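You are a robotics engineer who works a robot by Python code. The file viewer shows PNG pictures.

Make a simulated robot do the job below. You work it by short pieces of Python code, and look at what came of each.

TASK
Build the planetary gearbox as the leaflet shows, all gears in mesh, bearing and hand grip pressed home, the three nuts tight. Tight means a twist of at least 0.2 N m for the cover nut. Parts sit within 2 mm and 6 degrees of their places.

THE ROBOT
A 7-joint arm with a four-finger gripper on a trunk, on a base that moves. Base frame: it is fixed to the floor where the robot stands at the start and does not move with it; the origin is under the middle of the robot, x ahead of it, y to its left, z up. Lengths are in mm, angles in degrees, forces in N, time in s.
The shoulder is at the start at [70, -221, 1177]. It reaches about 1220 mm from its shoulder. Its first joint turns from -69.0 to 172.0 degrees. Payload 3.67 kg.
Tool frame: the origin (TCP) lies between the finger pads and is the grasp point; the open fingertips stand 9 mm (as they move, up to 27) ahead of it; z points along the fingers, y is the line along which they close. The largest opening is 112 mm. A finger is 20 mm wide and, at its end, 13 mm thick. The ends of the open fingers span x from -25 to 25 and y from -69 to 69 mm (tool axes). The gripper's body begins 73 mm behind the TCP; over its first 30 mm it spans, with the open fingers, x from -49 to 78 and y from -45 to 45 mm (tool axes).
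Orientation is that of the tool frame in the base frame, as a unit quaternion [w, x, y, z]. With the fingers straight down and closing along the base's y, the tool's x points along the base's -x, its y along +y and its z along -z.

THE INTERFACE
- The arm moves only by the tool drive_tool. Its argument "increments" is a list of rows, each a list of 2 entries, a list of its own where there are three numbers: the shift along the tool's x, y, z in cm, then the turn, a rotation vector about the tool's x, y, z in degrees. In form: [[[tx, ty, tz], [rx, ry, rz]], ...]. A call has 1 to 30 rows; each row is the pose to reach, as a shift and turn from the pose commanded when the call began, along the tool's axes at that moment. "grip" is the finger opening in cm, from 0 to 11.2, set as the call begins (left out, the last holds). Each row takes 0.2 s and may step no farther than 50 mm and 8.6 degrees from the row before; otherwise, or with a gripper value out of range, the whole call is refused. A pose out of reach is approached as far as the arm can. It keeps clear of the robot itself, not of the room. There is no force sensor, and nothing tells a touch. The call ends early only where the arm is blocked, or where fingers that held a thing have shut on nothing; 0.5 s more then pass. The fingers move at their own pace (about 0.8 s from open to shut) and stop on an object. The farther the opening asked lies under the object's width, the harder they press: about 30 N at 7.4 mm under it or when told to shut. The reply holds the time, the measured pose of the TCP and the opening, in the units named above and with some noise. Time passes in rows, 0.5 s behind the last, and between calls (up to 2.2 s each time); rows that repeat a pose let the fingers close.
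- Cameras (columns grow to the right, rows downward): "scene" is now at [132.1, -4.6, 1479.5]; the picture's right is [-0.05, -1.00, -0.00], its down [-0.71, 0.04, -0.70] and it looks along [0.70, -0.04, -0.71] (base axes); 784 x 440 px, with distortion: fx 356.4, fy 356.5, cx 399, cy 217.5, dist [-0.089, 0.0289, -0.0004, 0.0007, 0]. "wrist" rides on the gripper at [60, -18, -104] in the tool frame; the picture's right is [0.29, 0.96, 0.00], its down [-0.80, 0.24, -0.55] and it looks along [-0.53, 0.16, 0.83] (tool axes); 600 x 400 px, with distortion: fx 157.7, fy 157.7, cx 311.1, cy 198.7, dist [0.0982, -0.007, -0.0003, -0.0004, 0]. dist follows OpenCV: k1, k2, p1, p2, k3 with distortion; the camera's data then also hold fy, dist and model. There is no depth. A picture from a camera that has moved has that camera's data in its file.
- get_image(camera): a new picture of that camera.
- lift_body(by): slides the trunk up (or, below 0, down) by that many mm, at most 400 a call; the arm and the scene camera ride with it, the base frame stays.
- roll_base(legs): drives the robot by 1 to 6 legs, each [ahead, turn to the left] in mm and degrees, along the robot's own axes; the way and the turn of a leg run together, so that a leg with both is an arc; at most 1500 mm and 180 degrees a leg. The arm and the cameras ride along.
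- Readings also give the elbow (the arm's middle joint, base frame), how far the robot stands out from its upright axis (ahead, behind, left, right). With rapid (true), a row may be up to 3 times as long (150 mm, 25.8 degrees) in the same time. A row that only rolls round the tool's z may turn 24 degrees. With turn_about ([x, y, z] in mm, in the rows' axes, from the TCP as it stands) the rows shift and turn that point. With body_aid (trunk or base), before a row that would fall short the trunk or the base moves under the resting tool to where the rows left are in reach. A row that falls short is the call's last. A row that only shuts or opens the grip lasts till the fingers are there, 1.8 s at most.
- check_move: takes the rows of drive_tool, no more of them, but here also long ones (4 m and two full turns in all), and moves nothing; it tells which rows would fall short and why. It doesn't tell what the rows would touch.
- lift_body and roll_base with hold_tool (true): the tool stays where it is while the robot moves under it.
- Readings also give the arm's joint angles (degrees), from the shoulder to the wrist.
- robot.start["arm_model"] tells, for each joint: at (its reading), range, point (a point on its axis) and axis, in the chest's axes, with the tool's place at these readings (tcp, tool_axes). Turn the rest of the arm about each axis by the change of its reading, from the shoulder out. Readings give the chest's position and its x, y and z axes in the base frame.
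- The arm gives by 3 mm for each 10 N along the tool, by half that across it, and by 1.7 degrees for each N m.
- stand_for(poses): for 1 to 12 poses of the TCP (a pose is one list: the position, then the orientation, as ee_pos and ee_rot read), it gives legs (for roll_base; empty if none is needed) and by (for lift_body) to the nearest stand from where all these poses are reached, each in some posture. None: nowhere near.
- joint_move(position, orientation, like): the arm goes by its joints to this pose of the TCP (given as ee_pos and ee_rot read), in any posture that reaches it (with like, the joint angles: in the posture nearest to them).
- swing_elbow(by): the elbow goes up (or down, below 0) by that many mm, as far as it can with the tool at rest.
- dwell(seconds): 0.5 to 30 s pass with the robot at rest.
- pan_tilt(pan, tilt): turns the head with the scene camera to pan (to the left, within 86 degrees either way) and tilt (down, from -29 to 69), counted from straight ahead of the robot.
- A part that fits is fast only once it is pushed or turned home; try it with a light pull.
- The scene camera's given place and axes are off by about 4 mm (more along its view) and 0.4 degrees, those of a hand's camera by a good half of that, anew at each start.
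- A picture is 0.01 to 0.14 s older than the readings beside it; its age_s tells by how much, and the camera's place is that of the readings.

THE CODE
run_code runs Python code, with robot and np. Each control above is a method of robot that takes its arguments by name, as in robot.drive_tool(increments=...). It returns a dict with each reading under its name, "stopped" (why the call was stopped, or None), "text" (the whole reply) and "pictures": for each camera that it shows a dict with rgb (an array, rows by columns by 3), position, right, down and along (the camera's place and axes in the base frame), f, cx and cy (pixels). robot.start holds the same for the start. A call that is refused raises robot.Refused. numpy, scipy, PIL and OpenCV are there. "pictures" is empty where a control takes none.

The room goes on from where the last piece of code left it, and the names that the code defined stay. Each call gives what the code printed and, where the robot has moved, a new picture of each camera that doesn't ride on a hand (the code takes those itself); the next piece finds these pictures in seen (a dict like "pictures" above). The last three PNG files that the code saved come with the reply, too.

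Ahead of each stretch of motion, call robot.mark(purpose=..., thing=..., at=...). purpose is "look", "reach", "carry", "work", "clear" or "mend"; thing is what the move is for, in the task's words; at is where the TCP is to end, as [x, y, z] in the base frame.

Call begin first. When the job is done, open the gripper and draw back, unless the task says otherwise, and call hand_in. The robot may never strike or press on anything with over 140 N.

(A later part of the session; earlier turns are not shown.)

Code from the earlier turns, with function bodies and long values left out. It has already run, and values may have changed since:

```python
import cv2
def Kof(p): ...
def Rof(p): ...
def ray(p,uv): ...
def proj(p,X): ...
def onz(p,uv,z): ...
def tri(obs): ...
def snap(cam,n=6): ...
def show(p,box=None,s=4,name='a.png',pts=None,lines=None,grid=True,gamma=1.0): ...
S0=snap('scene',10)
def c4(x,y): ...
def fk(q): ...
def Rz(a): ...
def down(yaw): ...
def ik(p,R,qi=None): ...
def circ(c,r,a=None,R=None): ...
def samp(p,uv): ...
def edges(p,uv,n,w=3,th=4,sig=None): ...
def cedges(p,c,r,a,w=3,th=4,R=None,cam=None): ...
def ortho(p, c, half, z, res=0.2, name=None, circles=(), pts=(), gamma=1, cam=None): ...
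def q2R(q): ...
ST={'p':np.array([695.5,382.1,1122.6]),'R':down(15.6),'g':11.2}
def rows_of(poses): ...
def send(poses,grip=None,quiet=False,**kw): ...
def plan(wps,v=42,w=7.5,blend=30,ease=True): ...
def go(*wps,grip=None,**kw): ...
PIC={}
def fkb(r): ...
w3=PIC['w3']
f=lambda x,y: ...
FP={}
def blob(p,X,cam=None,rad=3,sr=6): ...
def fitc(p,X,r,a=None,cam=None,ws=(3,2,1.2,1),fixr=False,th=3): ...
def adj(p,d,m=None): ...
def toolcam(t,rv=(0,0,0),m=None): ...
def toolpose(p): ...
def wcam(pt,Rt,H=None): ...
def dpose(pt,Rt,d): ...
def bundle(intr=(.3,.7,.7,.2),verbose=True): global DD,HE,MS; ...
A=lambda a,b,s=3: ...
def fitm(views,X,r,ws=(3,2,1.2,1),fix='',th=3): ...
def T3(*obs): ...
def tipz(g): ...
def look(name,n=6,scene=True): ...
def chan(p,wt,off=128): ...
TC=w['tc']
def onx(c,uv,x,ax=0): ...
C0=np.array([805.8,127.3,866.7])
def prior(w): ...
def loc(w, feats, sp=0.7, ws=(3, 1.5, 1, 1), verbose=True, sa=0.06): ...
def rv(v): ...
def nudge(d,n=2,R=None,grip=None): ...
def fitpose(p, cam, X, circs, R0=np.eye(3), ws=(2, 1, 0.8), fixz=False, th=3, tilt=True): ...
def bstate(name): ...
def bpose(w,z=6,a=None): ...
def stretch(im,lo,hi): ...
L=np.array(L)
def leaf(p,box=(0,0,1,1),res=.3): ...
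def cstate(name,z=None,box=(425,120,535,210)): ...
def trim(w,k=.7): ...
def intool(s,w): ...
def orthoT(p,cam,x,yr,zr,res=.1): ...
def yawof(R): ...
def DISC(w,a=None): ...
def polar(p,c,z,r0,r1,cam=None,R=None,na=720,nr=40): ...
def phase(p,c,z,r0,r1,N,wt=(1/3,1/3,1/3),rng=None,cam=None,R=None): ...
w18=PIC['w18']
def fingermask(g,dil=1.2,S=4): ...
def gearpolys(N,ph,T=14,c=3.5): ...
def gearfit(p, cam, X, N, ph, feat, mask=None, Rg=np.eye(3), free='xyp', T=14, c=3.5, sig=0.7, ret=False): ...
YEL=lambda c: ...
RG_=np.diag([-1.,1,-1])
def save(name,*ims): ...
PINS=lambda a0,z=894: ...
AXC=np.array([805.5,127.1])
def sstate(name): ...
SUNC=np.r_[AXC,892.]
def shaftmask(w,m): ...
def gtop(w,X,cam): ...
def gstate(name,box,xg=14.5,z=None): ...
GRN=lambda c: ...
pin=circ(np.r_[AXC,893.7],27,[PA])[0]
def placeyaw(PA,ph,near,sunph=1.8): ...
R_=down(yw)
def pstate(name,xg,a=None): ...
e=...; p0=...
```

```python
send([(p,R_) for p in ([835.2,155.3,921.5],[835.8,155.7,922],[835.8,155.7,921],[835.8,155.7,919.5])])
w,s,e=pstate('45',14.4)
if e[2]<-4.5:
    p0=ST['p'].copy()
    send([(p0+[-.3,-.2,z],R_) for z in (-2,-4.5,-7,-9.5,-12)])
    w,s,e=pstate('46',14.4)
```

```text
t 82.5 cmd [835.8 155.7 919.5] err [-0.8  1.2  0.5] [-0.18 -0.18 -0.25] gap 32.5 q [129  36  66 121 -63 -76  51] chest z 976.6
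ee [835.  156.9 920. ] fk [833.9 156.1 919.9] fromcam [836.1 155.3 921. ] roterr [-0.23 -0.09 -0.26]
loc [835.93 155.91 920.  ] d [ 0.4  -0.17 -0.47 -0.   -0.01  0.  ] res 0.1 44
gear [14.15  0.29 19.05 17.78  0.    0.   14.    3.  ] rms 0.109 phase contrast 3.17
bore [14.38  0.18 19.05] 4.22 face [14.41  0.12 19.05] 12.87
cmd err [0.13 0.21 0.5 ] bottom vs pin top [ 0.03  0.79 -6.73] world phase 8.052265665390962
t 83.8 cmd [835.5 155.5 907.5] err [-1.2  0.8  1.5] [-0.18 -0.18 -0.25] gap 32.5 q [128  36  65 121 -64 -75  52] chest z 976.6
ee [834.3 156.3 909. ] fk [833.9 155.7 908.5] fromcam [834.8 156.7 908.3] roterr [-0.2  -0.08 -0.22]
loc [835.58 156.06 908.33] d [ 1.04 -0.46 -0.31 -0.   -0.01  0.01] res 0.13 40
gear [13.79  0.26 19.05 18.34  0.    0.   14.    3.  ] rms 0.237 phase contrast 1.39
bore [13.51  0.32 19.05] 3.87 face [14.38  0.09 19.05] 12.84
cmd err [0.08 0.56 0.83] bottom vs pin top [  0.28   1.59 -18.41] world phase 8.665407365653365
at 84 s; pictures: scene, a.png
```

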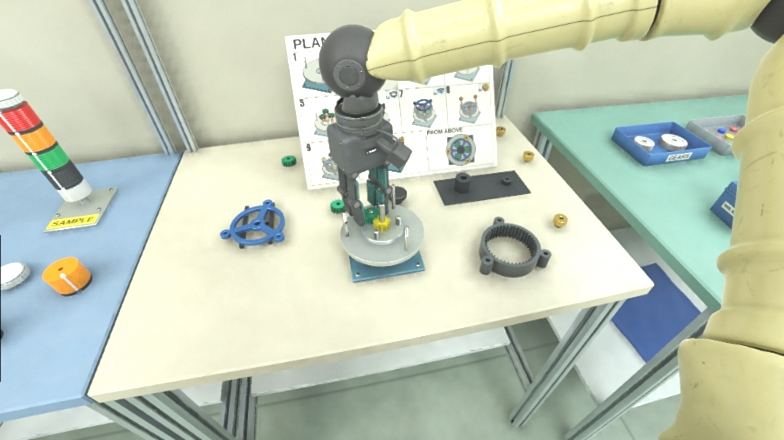

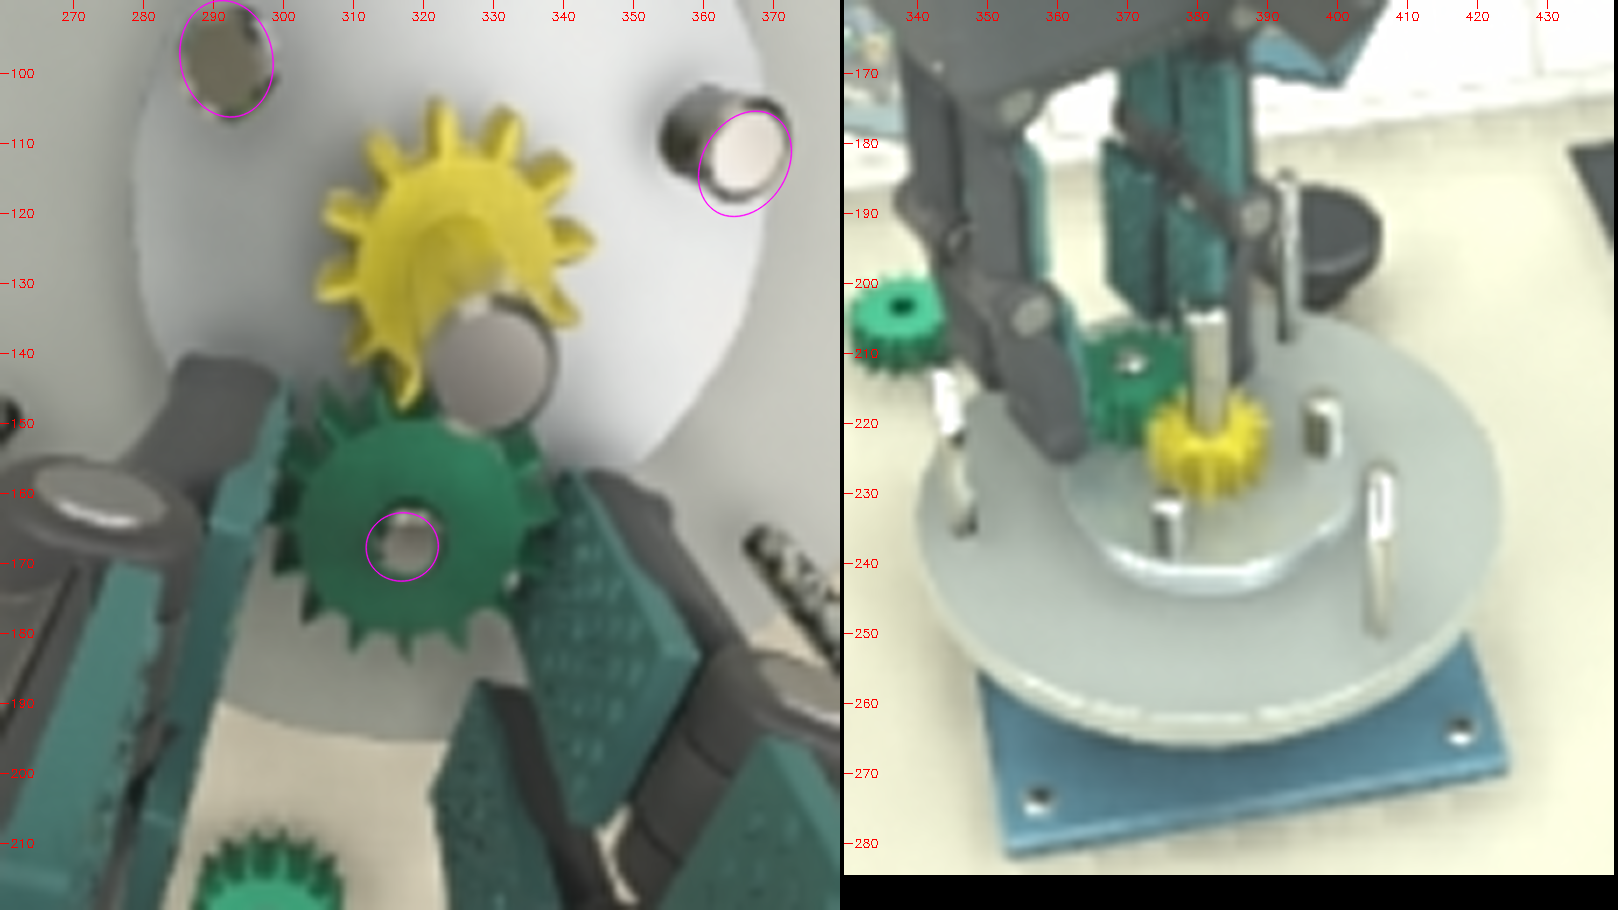

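```python
robot.mark(purpose='clear',thing='planet gear',at=[835.5,155.5,965])
send([(ST['p']+[0,0,.3],R_)],grip=44)
go(([835.5,155.5,965],R_))
w,s=look('47');pt,Rt=loc(w,DISC(w,A(85,280)))
m=fingermask(44)
v,d=gearfit(w,w['cam'],SUNC,12,0,lambda c:np.clip((c[...,0]-c[...,2]-15)/70,0,1),shaftmask(w,m),c=3)
g=chan(w,[-.5,1,-.5],0)
for z in (888,890,892): print(fitc(w,np.r_[pin[:2],z],12.8,A(-60,150),ws=(1.5,1,1)))
save('a.png',ortho(w,C0,48,892,.09,cam=w['cam'],circles=[(q,4) for q in PINS(45.1)]+[(SUNC,9.5)],gamma=.8),show(s,(345,190,420,260),11,None))
```

```text
t 84.5 cmd [835.5 155.5 907.8] err [-1.8  0.6  1.8] [-0.18 -0.18 -0.25] gap 44.1 q [128  36  65 121 -64 -75  52] chest z 976.6
t 85.7 cmd [835.5 155.5 965. ] err [-0.6  0.2  1.2] [-0.18 -0.18 -0.25] gap 44.1 q [132  37  68 119 -59 -80  50] chest z 976.6
ee [834.9 155.7 966.2] fk [834.  155.8 966.4] fromcam [835.1 155.8 966.9] roterr [-0.12  0.   -0.23]
loc [835.42 155.74 966.4 ] d [ 0.44 -0.   -0.15  0.   -0.01  0.  ] res 0.11 63
gear [805.42 126.81 892.     3.42   0.     0.    14.     3.  ] rms 0.076 phase contrast 8.09
(array([824.27920579, 147.04474629, 888.        ]), np.float64(12.944820928975988), np.float64(0.19244700796598815), 70)
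(array([823.98387722, 146.56307797, 890.        ]), np.float64(12.836331140650184), np.float64(0.18926003500581207), 70)
(array([823.7270372 , 146.08986619, 892.        ]), np.float64(12.675398160290364), np.float64(0.1920589184047116), 70)
at 86 s; pictures: scene, a.png
```

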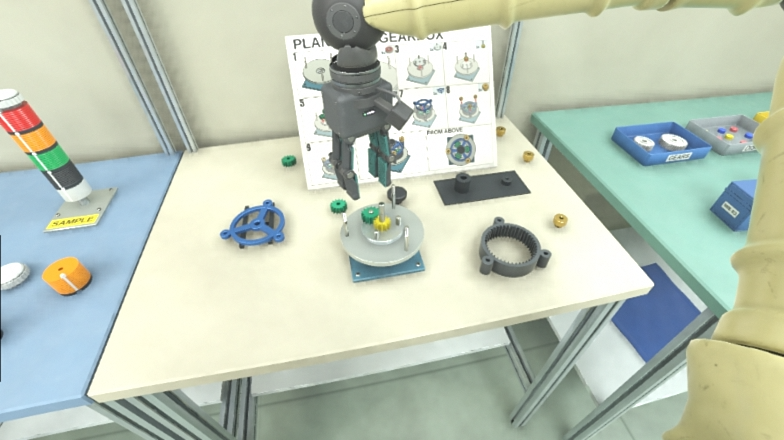

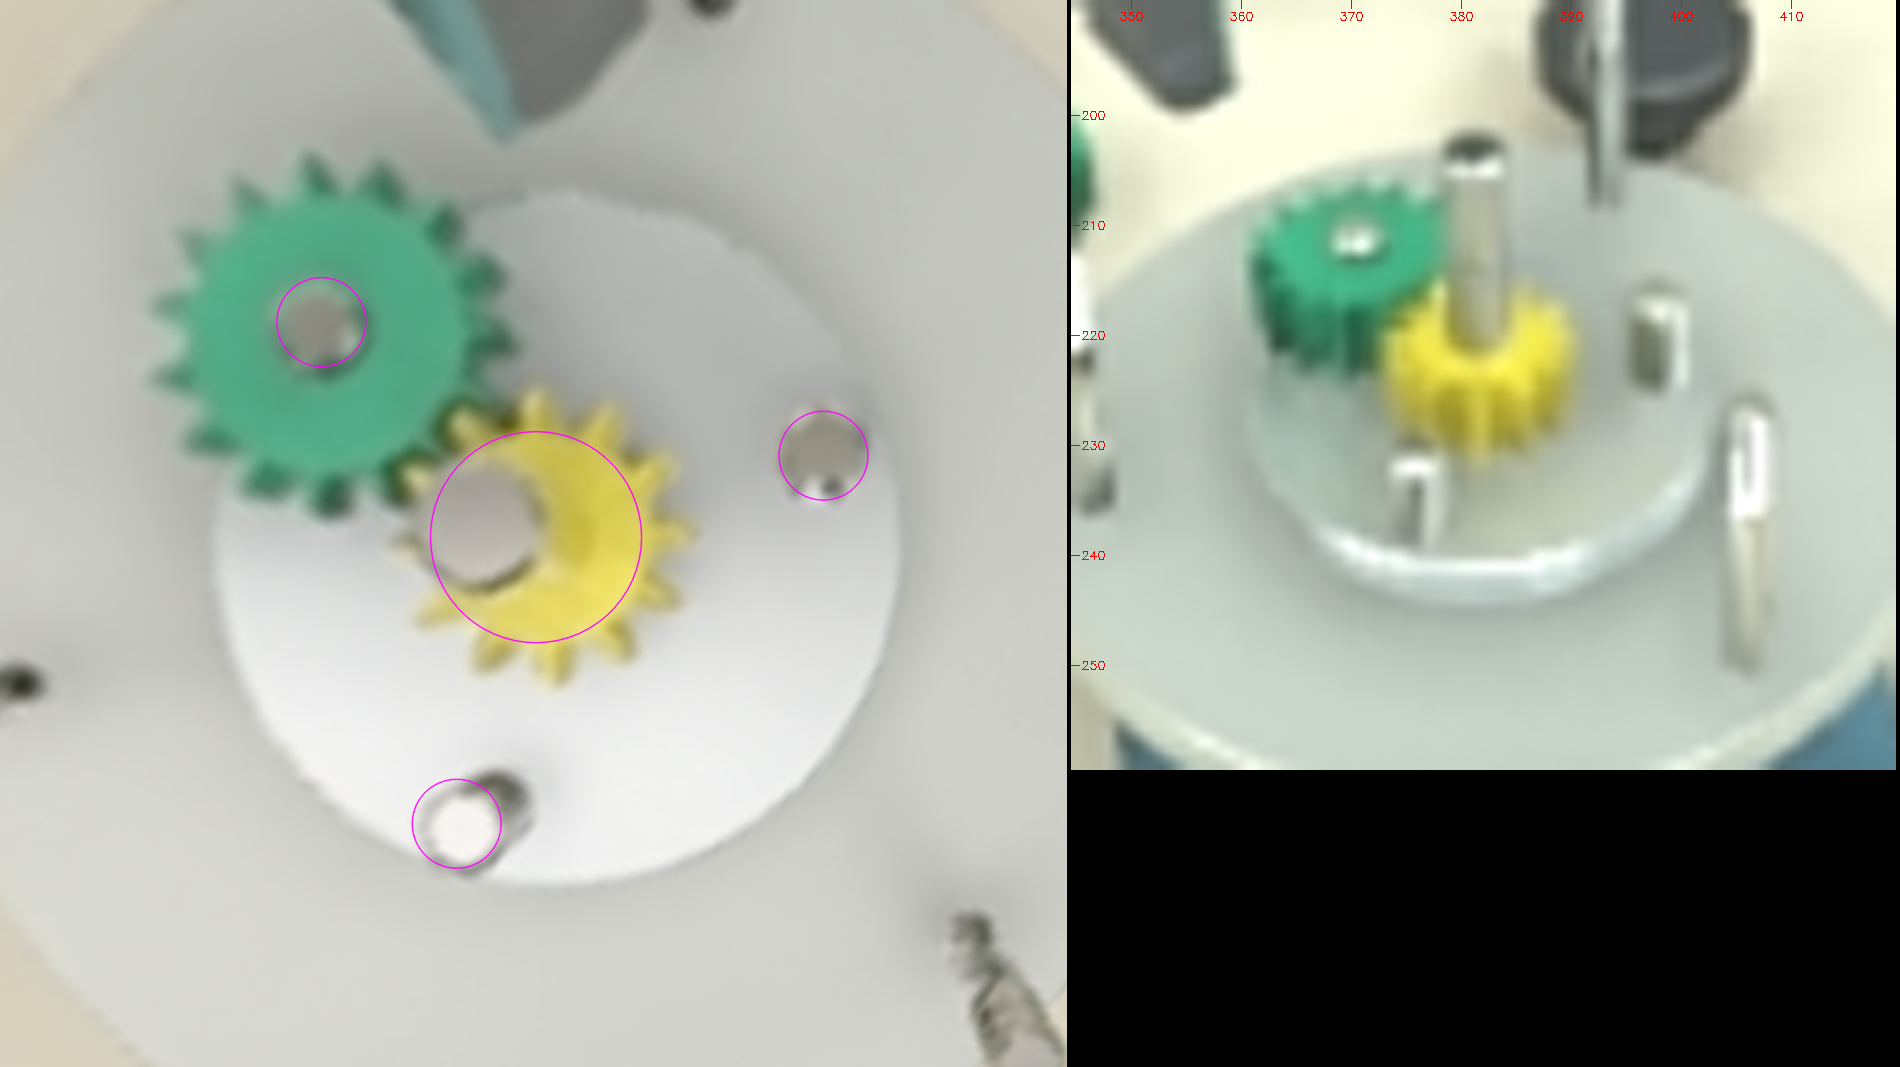

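```python
UVf=lambda X:np.round(Rz(-15.6)@np.asarray(X),1)
print([UVf(onz(w18['cam'],f(*uv),817.5)) for uv in [(1338,543),(1000,512),(585,472)]])
G=np.array([909.1,223.3,831.4]);R_=down(-71.7);tg=G-R_@[14.5,0,17.3]
wps=[([tg[0]-8,tg[1]-6,962],down(-25)),(tg+[0,0,50],down(-64)),(tg+[0,0,25],R_)]
print(robot.check_move(increments=rows_of(plan(wps,blend=40)))['text'])
robot.mark(purpose='reach',thing='planet gear',at=list(tg))
go(*wps,blend=40,w=8.2)
send([(tg+[0,0,z],R_) for z in (16,8,3,.5)])
w,s,b,ph=gstate('48',(290,140,390,240))
```

```text
[array([1008.1,   41. ,  817.5]), array([1006.8, -147.3,  817.5]), array([1004.5, -393.6,  817.5])]
every row is in reach
t 89.4 cmd [913.7 209.5 873.7] err [-1.  -1.4  1.2] [-0.28  0.2   0.09] gap 44.1 q [136  22  46 109 -52 -60 147] chest z 976.9
t 90.4 cmd [913.7 209.5 849.2] err [-0.2  1.1  1.3] [-0.35  0.11  0.09] gap 44.1 q [135  20  44 109 -52 -58 147] chest z 976.9
ee [913.5 210.6 850.5] fk [913.9 210.3 851. ] fromcam [913.7 210.2 850. ] roterr [-0.28  0.15  0.06]
gear [14.15 -1.24 18.83  5.91  0.    0.   14.    3.  ] rms 0.103 phase contrast 3.37
bore [14.7  -1.46 18.83] 4.08 face [14.75 -1.42 18.83] 12.72
at 90 s; pictures: scene, a.png
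```

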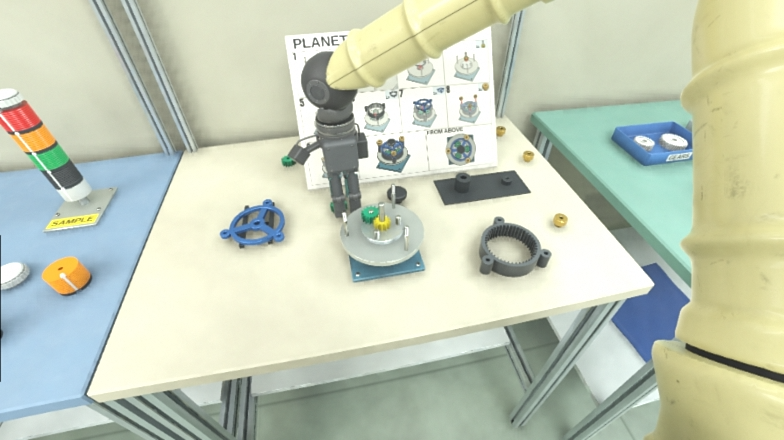

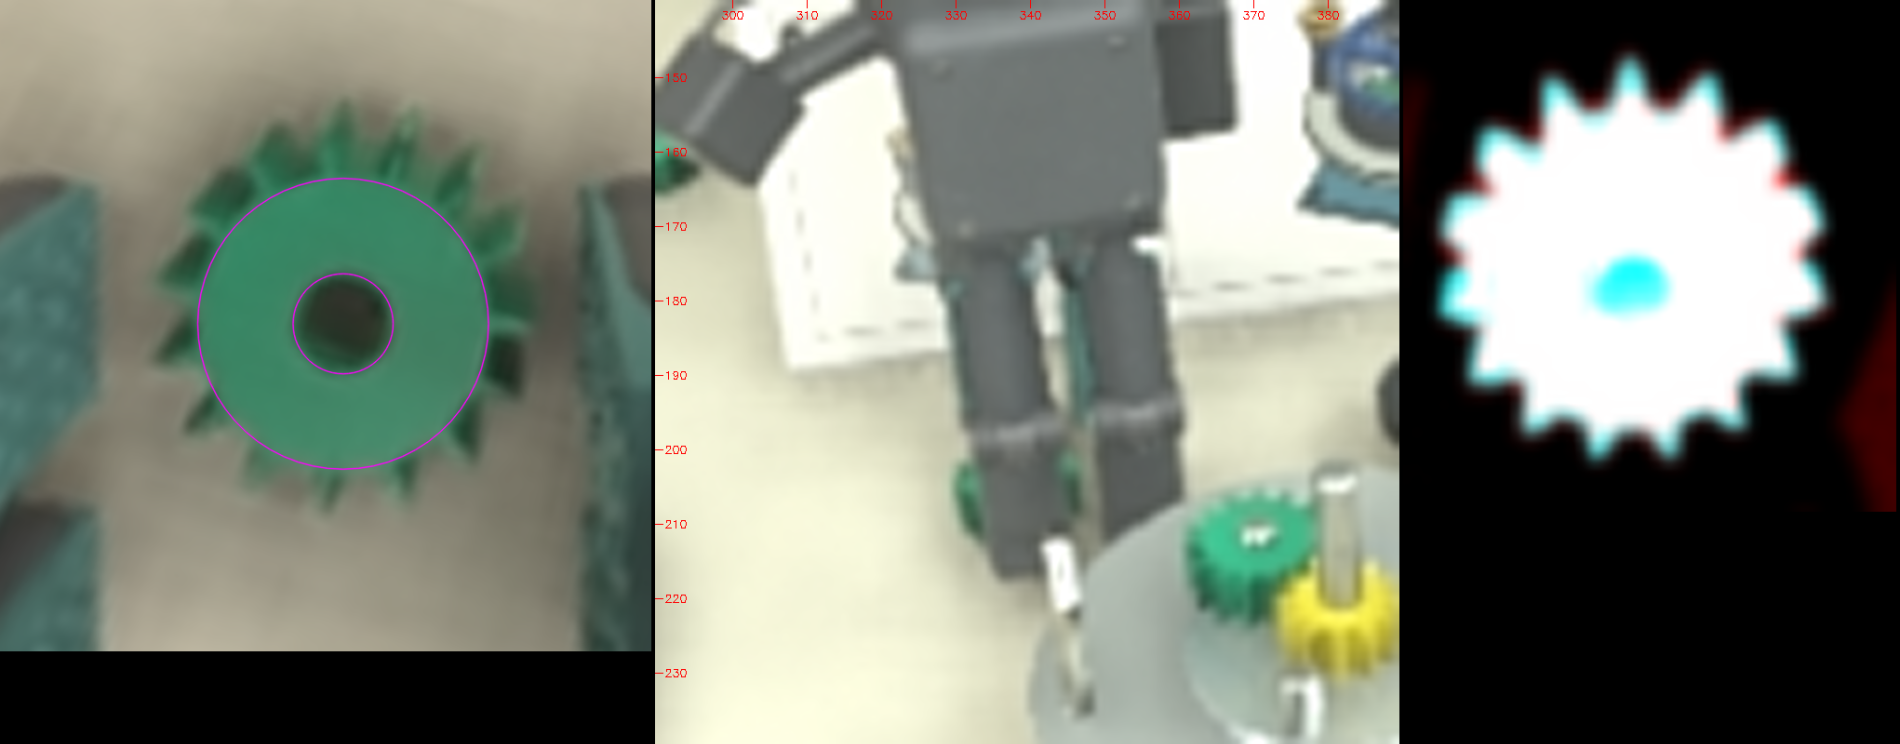

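```python
send([(ST['p']+R_@[0,-1.0,.7],R_)]*3,grip=22)
w,s,b,ph=gstate('49',(290,140,390,240));zg=b[2]
assert 31<w['r']['finger_gap']<35
AXC=np.array([805.4,127.2])
PA=286.0;pin=circ(np.r_[AXC,891.0],27.1,[PA])[0]
yw=placeyaw(PA,ph,-74,3.4);R_=down(yw);tg=pin+[0,0,14]-R_@b;print(yw,tg)
robot.mark(purpose='carry',thing='planet gear',at=list(tg-[0,0,15]))
p0=ST['p'].copy()
go(([p0[0],p0[1],975],None),([tg[0],tg[1],975],R_),(tg+[0,0,20],R_),blend=28)
send([(tg+[0,0,z],R_) for z in (13,8,5,3)])
def pstate(name,xg,a=None,car=46.0):
    w,s=look(name);pt,Rt=loc(w,DISC(w,a if a is not None else A(90,275)))
    v,d=gearfit(w,TC,[xg,0,zg],15,0,GRN,fingermask(w['r']['finger_gap']),Rg=RG_,c=3)
    gtop(w,v[:3],TC);b=fitc(w,[xg,0,zg],12.8,cam=TC,ws=(1.5,1,1))[0];e=pt+Rt@(b+[0,0,14])-pin
    print('cmd err',np.round(pt-ST['p'],2),'bottom vs pin top',np.round(e,2),'world phase',(v[3]+yawof(Rt))%24)
    save('a.png',show(w,(260,85,380,235),6,None,lines=[proj(w['cam'],circ(q,4)) for q in circ(np.r_[AXC,892],27,car+np.array([0,120,240]))]),show(s,(330,160,440,285),7,None))
    return w,s,e
w,s,e=pstate('50',b[0])
```

```text
t 91.3 cmd [912.7 209.2 848.5] err [-0.   0.3  1.6] [-0.35  0.11  0.09] gap 32.7 q [135  21  45 110 -53 -58 148] chest z 976.5
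ee [912.7 209.5 850.1] fk [912.5 208.7 850.1] fromcam [912.6 209.5 849.2] roterr [-0.3   0.18  0.08]
gear [13.98  0.54 18.23  6.03  0.    0.   14.    3.  ] rms 0.11 phase contrast 3.3
bore [14.3   0.31 18.23] 4.17 face [14.56  0.25 18.23] 12.85
-69.95258641950795 [817.48014995  87.60674573 923.22888592]
t 93.7 cmd [817.5  87.6 943.2] err [-0.8 -0.   0.2] [-0.09  0.07  0.16] gap 32.7 q [150  36  44 126 -51 -65 147] chest z 977.4
t 94.8 cmd [817.5  87.6 926.2] err [-0.8  0.1 -0. ] [-0.09  0.07  0.16] gap 32.7 q [149  35  44 127 -53 -64 148] chest z 977.4
ee [816.7  87.7 926.2] fk [816.2  87.  927.2] fromcam [815.6  87.5 927.1] roterr [0.01 0.01 0.14]
loc [817.24  87.04 926.4 ] d [ 1.1  -0.58 -0.24 -0.01 -0.01 -0.  ] res 0.11 46
gear [14.33  0.48 18.23  5.85  0.    0.   14.    3.  ] rms 0.127 phase contrast 2.46
bore [14.29  0.24 18.23] 4.2 face [14.5   0.21 18.23] 12.76
cmd err [-0.25 -0.57  0.17] bottom vs pin top [-0.43 -0.43  3.17] world phase 8.039303922600695
at 95 s; pictures: scene, a.png
```

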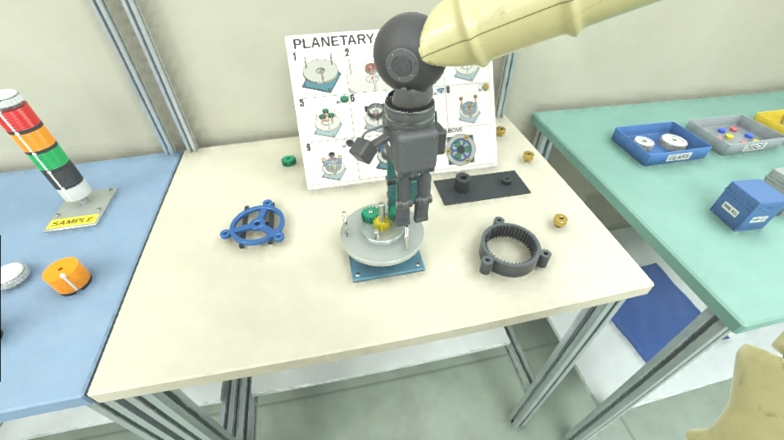

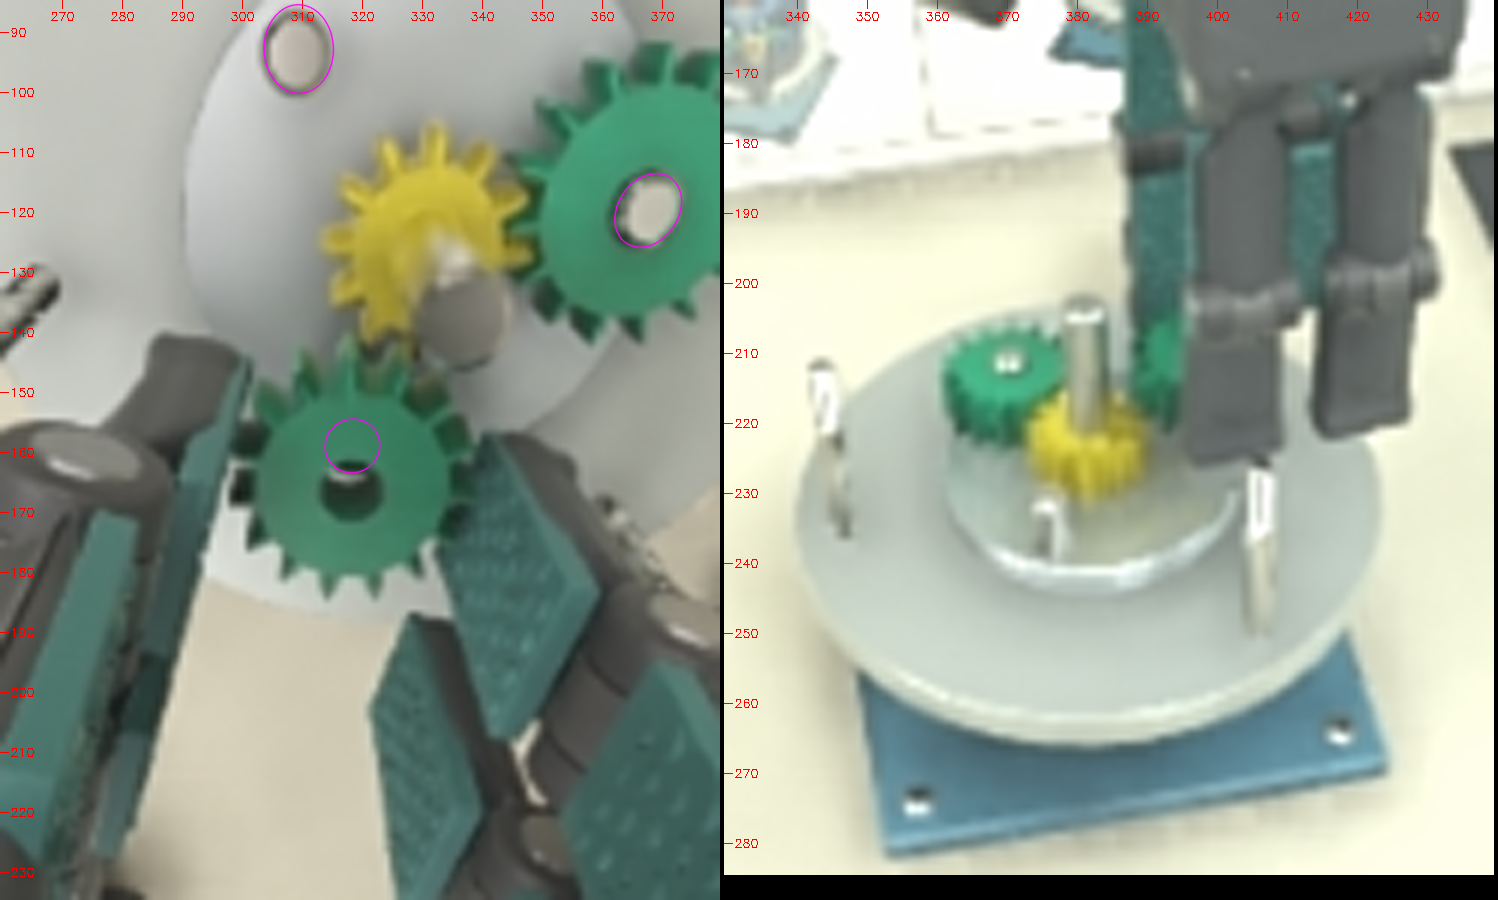

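```python
p0=ST['p'].copy()
send([(p0+[.4,.1,z],R_) for z in (-1,-2.3,-3.8,-5.3,-7,-8.5)])
w,s,e=pstate('51',14.4)
if e[2]<-2.5:
    p0=ST['p'].copy()
    send([(p0+[0,0,z],R_) for z in (-2.5,-5,-7.5,-9.5,-11)])
    w,s,e=pstate('52',14.4)
```

```text
t 96.5 cmd [817.9  87.7 917.7] err [-0.6  0.6  0.9] [-0.09  0.07  0.16] gap 32.7 q [149  35  43 127 -53 -63 148] chest z 977.4
ee [817.3  88.3 918.6] fk [818.4  87.5 918.8] fromcam [818.8  88.2 918.2] roterr [-0.11 -0.01  0.18]
loc [818.58  87.62 917.67] d [ 0.5  -0.65 -0.72 -0.01 -0.01 -0.  ] res 0.09 43
gear [14.3   0.46 18.23  5.95  0.    0.   14.    3.  ] rms 0.124 phase contrast 2.65
bore [14.28  0.29 18.23] 4.21 face [14.48  0.21 18.23] 12.78
cmd err [ 0.7  -0.08 -0.05] bottom vs pin top [ 0.92  0.07 -5.58] world phase 8.169392130105706
t 97.8 cmd [817.9  87.7 906.7] err [0.1 0.3 1.8] [-0.09  0.07  0.16] gap 32.7 q [148  35  43 128 -54 -62 149] chest z 976.7
ee [818.   88.  908.5] fk [818.3  88.2 908.1] fromcam [817.2  88.2 908.2] roterr [-0.05  0.08  0.17]
loc [818.42  87.76 908.16] d [ 0.82 -0.36 -0.19 -0.   -0.01 -0.  ] res 0.1 41
gear [13.79  0.38 18.23  6.39  0.    0.   14.    3.  ] rms 0.215 phase contrast 1.54
bore [13.98  0.45 18.23] 3.65 face [14.44  0.25 18.23] 12.78
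cmd err [0.54 0.06 1.43] bottom vs pin top [  0.77   0.21 -15.08] world phase 8.606511906376582
at 98 s; pictures: scene, a.png
```

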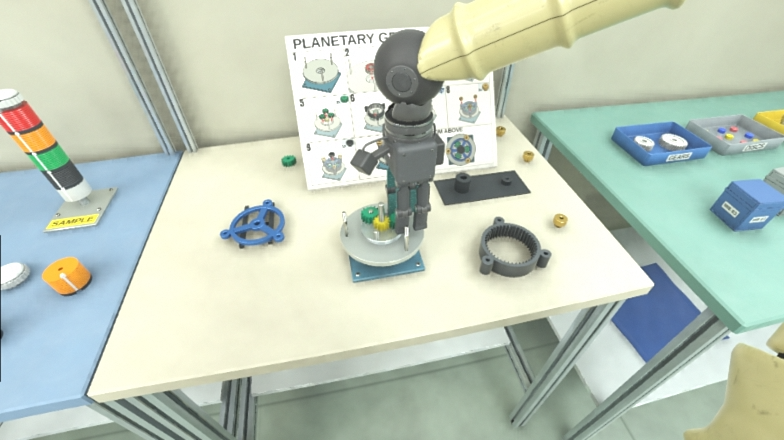

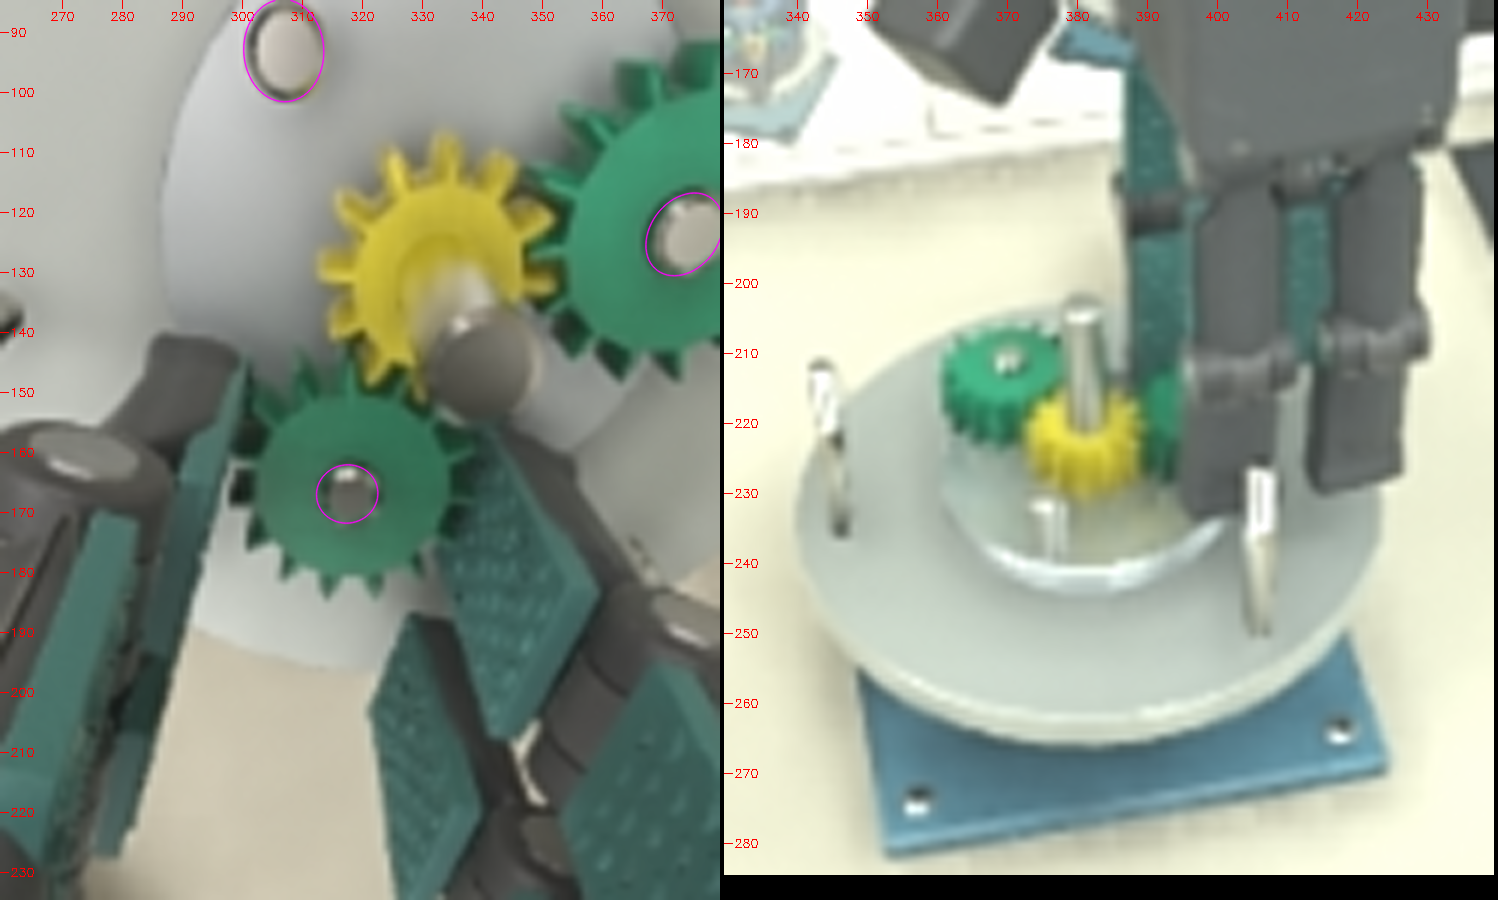

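```python
robot.mark(purpose='clear',thing='planet gear',at=[817.9,87.7,972])
send([(ST['p']+[0,0,.5],R_)],grip=43)
go(([817.9,87.7,972],R_))
w,s=look('53');pt,Rt=loc(w,DISC(w,A(85,280)))
v,d=gearfit(w,w['cam'],SUNC-[0,0,1],12,0,lambda c:np.clip((c[...,0]-c[...,2]-15)/70,0,1),shaftmask(w,fingermask(43)),c=3)
save('a.png',ortho(w,C0,48,891,.09,cam=w['cam'],circles=[(q,4) for q in circ(np.r_[AXC,892],27,46.5+np.array([0,120,240]))]+[(SUNC,9.5)],gamma=.8),show(s,(345,190,420,260),11,None))
# side view of the hand
s52=PIC['s52'];SC=intool(s52,PIC['w52'])
X_,Z_=np.meshgrid(np.arange(100,-100,-.3),np.arange(-300,40,.3));uv=proj(SC,np.stack([X_,0*X_,Z_],-1)).astype(np.float32)
im=np.clip(cv2.remap(s52['rgb'],uv[...,0],uv[...,1],cv2.INTER_CUBIC),0,255).astype(np.uint8).copy()
for x in(-50,-25,0,25,50): cv2.line(im,(int((100-x)/.3),0),(int((100-x)/.3),2000),(255,0,0))
for z in range(-300,40,50): cv2.putText(im,str(z),(5,int((z+300)/.3)),0,.5,(255,0,0))
save('b.png',im,show(s,(250,20,360,200),6,None))
show(w,None,2.5,'w.png')
```

```text
t 98.6 cmd [817.9  87.7 907.2] err [-0.3  0.1  1.1] [-0.19  0.13 -0.42] gap 42.7 q [148  35  43 128 -54 -62 150] chest z 976.5
t 99.6 cmd [817.9  87.7 972. ] err [-0.3 -0.7  2. ] [-0.19  0.13 -0.42] gap 42.7 q [152  36  46 124 -49 -69 146] chest z 976.3
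ee [817.6  87.  974. ] fk [818.7  87.1 973.1] fromcam [817.7  87.1 973.3] roterr [-0.15  0.06 -0.36]
loc [818.28  87.19 973.93] d [ 0.6   0.13  0.28  0.   -0.01 -0.  ] res 0.11 63
gear [805.81 127.33 891.     3.72   0.     0.    14.     3.  ] rms 0.088 phase contrast 6.73
at 100 s; pictures: scene, a.png, b.png, w.png
```

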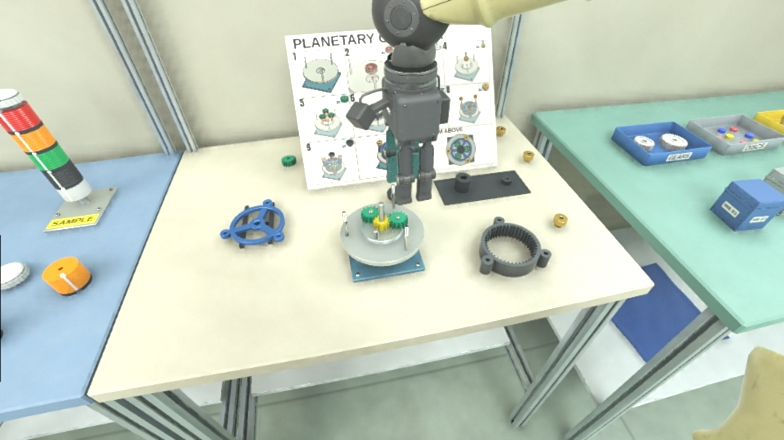

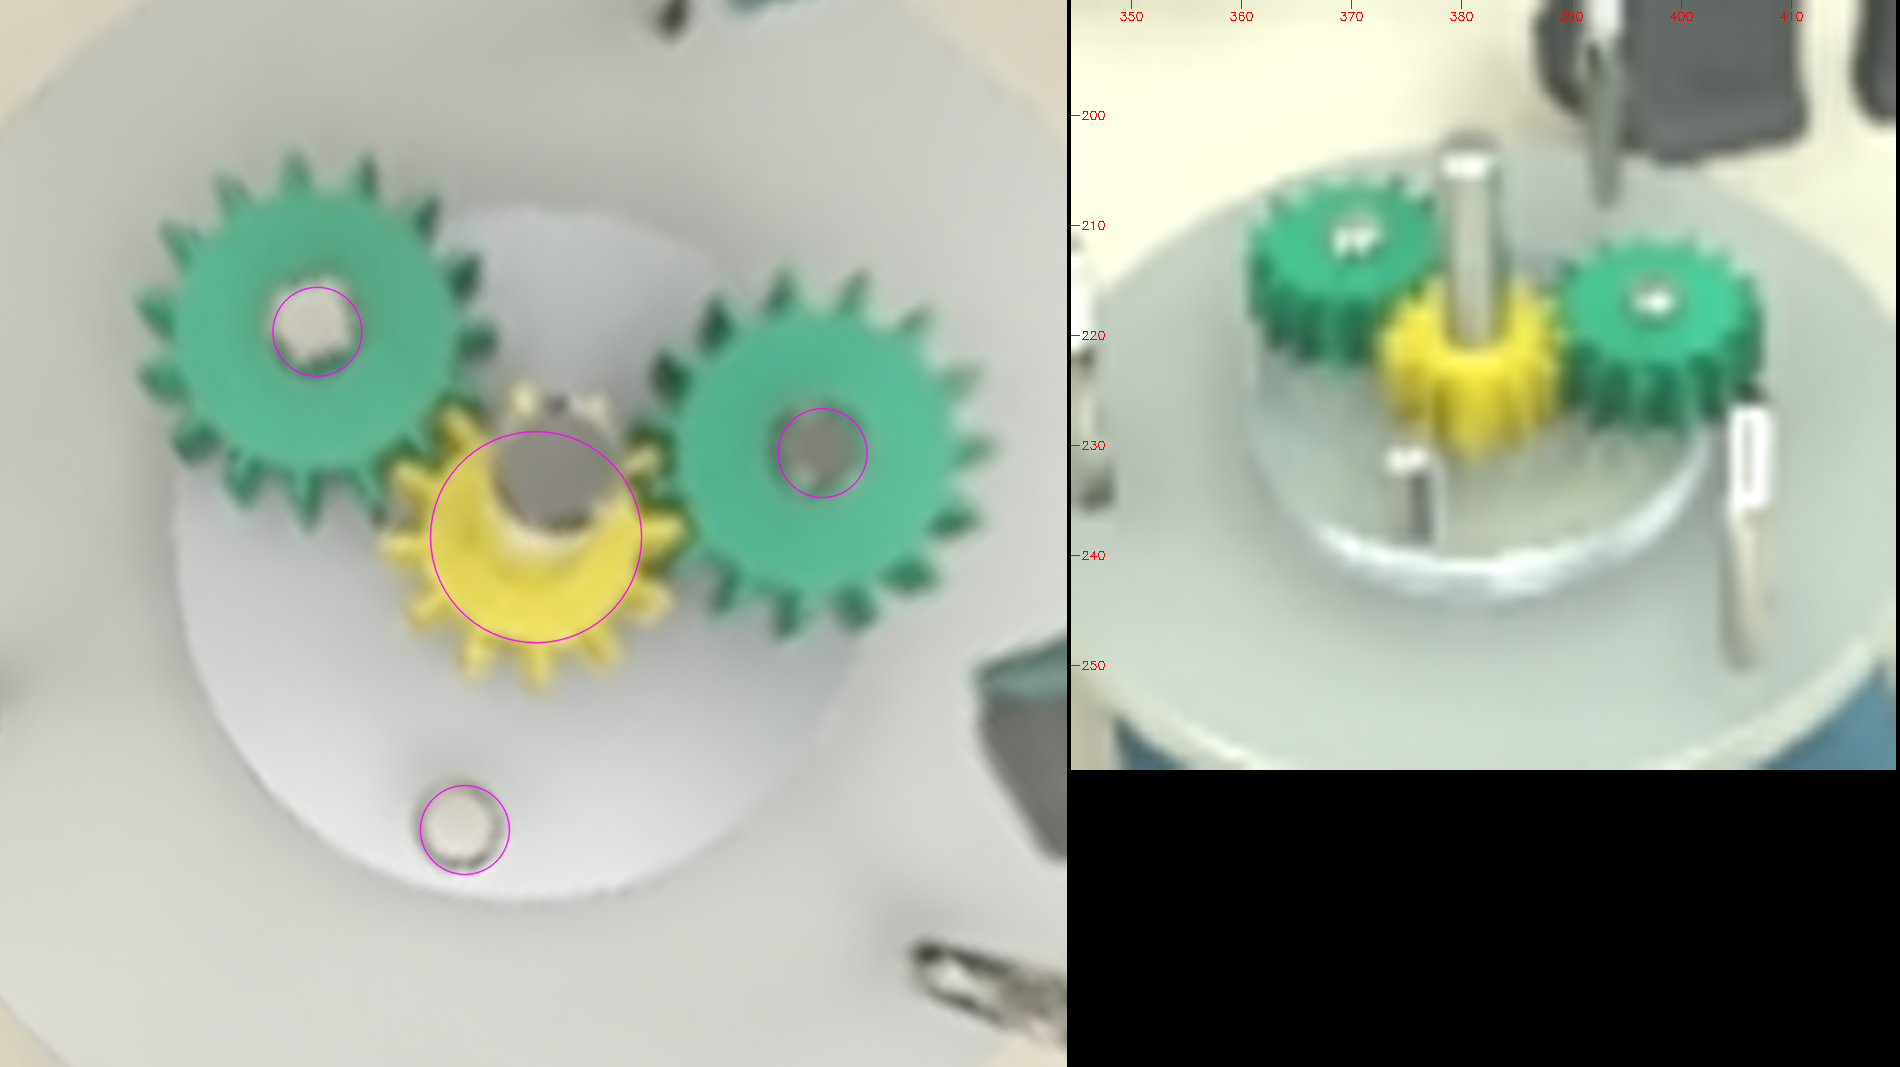

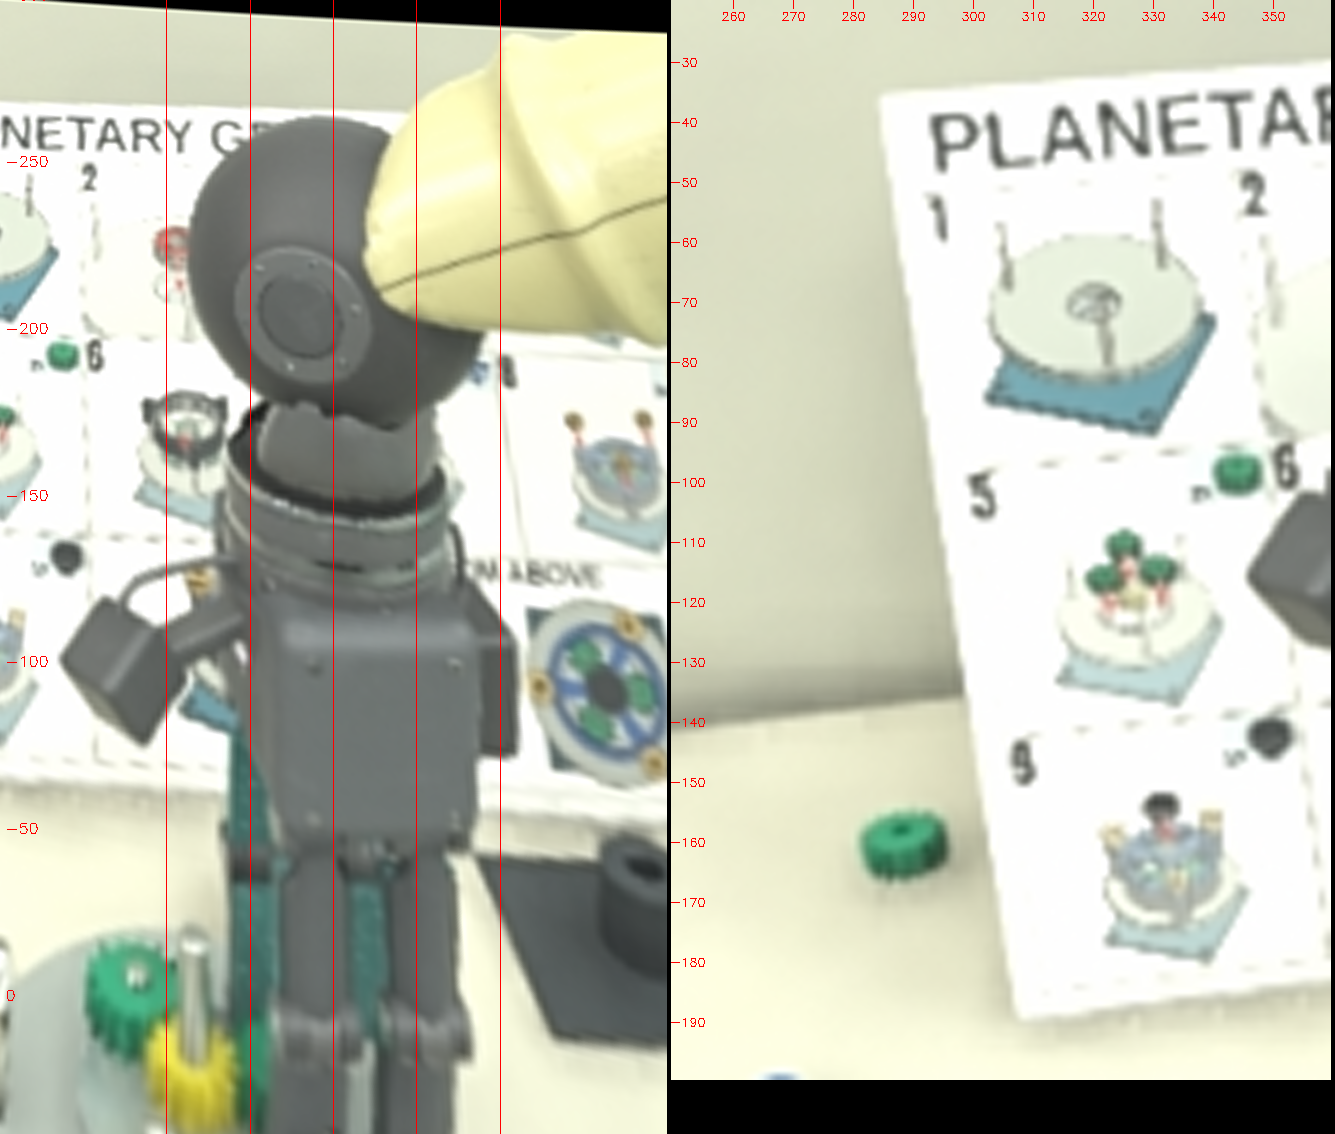

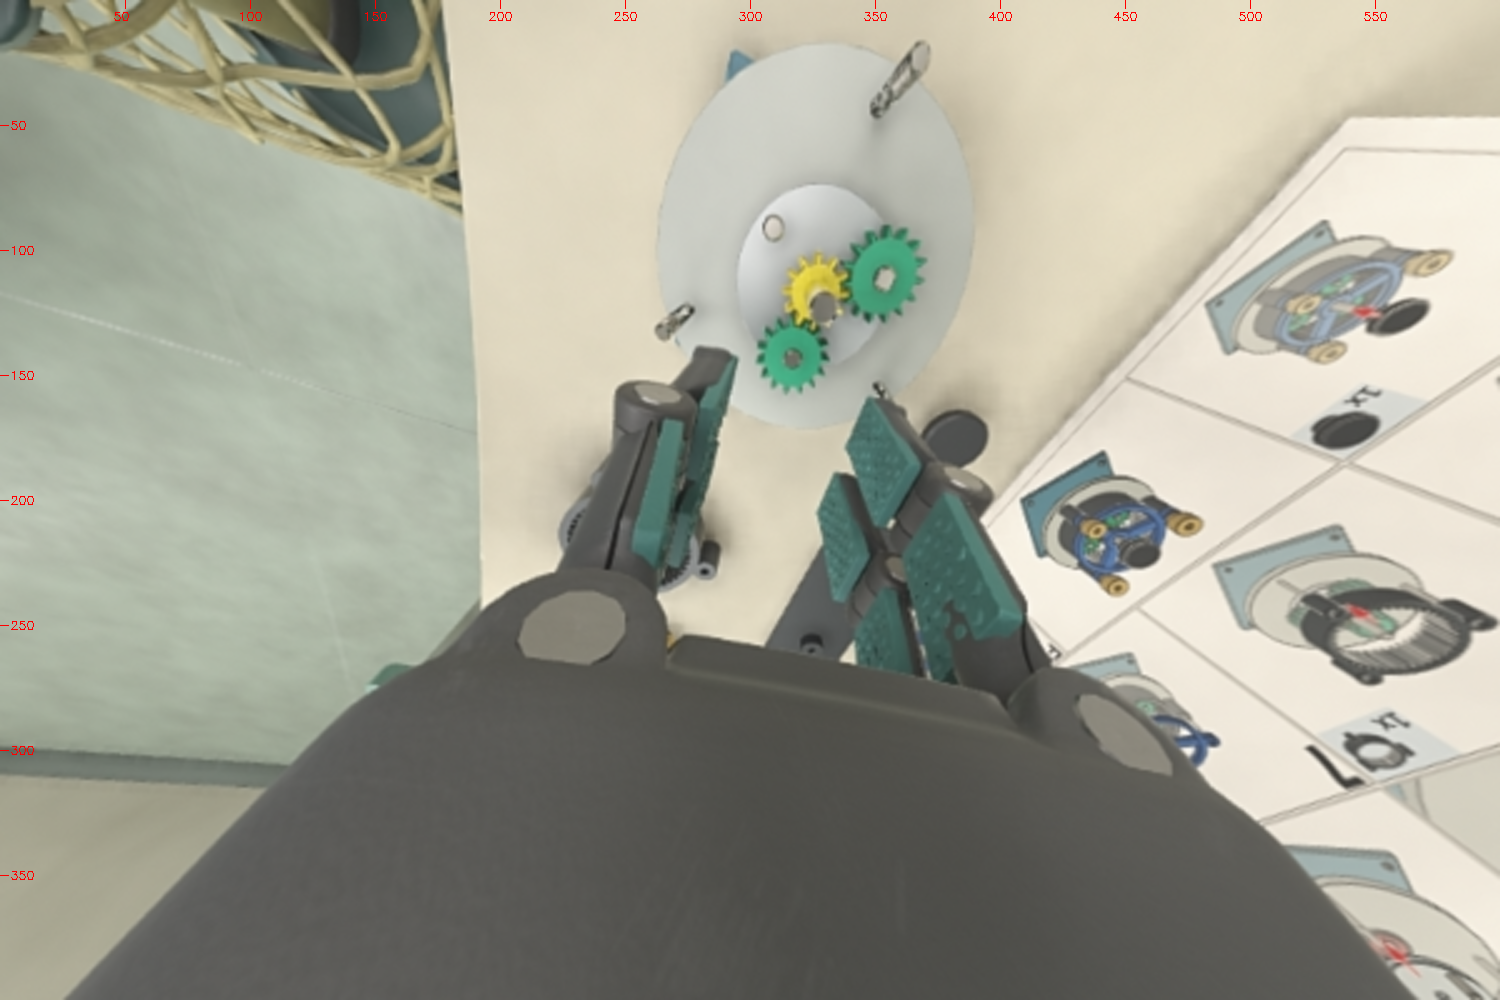

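```python
UVf=lambda X:np.round(Rz(-15.1)@np.asarray(X),1)
print([UVf(onz(c,uv,817.5)) for c,uv in [(w18['cam'],f(1338,543)),(w['cam'],f(1345,117)),(s['cam'],(307.5,189.5)),(w3['cam'],f(917,569))]])
print('top',[UVf(onz(s['cam'],(284.3,35.2),z)) for z in(1070,1080,1090)],UVf(L[0]),UVf(L[1]),UVf(L[2]))
print('g3',UVf(FP['g3']),UVf(onz(s['cam'],(288,158),830.6)),'nut3',UVf(onz(s['cam'],(500.7,128),838.6)),onz(s['cam'],(500.7,128),838.6),onz(S0['cam'],c4(1072,374),838.6))
print('right edge',UVf(onz(PIC['w38']['cam'],f(347,537),817.5)),'wall',UVf(onz(s['cam'],(270,138.5),817.5)))
def leafpts(vl,vr):
    t=np.linspace(0,1,40)[:,None,None];vv=np.linspace(vr,vl,60)[None,:,None]
    return ((np.array([1005,0,817.5])*(1-t)+np.array([1165,0,1084])*t+vv*[0,1,0]).reshape(-1,3))@Rz(15.1).T
LP=leafpts(42,-389)
CH=np.array([260,60.6,976.6])
def clear(p,R,qi=None):
    q,e=ik(Rz(-15.5)@(p-CH),Rz(-15.5)@R,qi);P_=fk(q)[2]@Rz(15.5).T+CH
    T=(LP-p)@R
    box=lambda lo,hi:np.linalg.norm(np.maximum(np.maximum(np.array(lo)-T,T-hi),0),axis=1).min()
    a_,b_=P_[5],P_[3];t=np.clip((LP-a_)@(b_-a_)/np.sum((b_-a_)**2),0,1)
    return dict(body=round(box([-49,-45,-135],[80,45,-73]),1),fing=round(box([-27,-45,-73],[27,45,30]),1),neck=round(box([-36,-36,-190],[36,36,-135]),1),fore=round((np.linalg.norm(LP-a_-t[:,None]*(b_-a_),axis=1)-46-20*t).min(),1),q=np.round(q),elbow=np.round(b_))
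G=np.array([1058.2,367.4,831.4])
for tilt in (0,3,5):
    R=down(-74.9)@rv([0,-tilt,0]);tg=G-R@[-16,0,17.3];print(tilt,UVf(tg),UVf(tg+R@[0,0,-221]),clear(tg,R),clear(tg+[0,0,30],R))
```

```text
[array([1007.7,   49.8,  817.5]), array([1006.3,   39.7,  817.5]), array([1009.1,   38.7,  817.5]), array([1005.1,   38. ,  817.5])]
top [array([1207.9,   42.8, 1070. ]), array([1170.3,   39.5, 1080. ]), array([1132.7,   36.2, 1090. ])] [1162.4   38.1 1082. ] [1162.4 -387.6 1081.9] [ 994.2 -378.7  829. ]
g3 [1117.3   79.   831.3] [1118.5   78.9  830.6] nut3 [1135.8 -448.4  838.6] [1213.42807873 -137.07460266  838.6       ] [1216.89045294 -137.53511233  838.6       ]
right edge [1008.8 -390.2  817.5] wall [1240.7  129.8  817.5]
0 [1117.4   95.   848.7] [1117.4   95.  1069.7] {'body': np.float64(4.0), 'fing': np.float64(26.6), 'neck': np.float64(17.0), 'fore': np.float64(16.2), 'q': array([123.,   1.,  44.,  73., -40., -66., 136.]), 'elbow': array([ 817.,   -1., 1239.])} {'body': np.float64(4.0), 'fing': np.float64(26.0), 'neck': np.float64(17.0), 'fore': np.float64(26.5), 'q': array([125.,   1.,  45.,  72., -39., -68., 136.]), 'elbow': array([ 810.,   -4., 1251.])}
3 [1117.4   95.9  847.8] [1117.4  107.5 1068.5] {'body': np.float64(9.2), 'fing': np.float64(31.2), 'neck': np.float64(25.2), 'fore': np.float64(24.7), 'q': array([123.,   0.,  44.,  72., -42., -69., 138.]), 'elbow': array([ 816.,    9., 1235.])} {'body': np.float64(8.9), 'fing': np.float64(29.5), 'neck': np.float64(25.1), 'fore': np.float64(35.3), 'q': array([124.,   0.,  45.,  71., -41., -71., 137.]), 'elbow': array([ 809.,    6., 1248.])}
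5 [1117.4   96.5  847.2] [1117.4  115.8 1067.4] {'body': np.float64(12.3), 'fing': np.float64(34.1), 'neck': np.float64(30.6), 'fore': np.float64(30.2), 'q': array([122.,  -0.,  45.,  71., -44., -70., 138.]), 'elbow': array([ 816.,   15., 1232.])} {'body': np.float64(12.0), 'fing': np.float64(31.6), 'neck': np.float64(30.4), 'fore': np.float64(40.8), 'q': array([124.,  -0.,  45.,  70., -43., -72., 137.]), 'elbow': array([ 809.,   12., 1245.])}
at 100 s; pictures: none, as the robot has not moved
```

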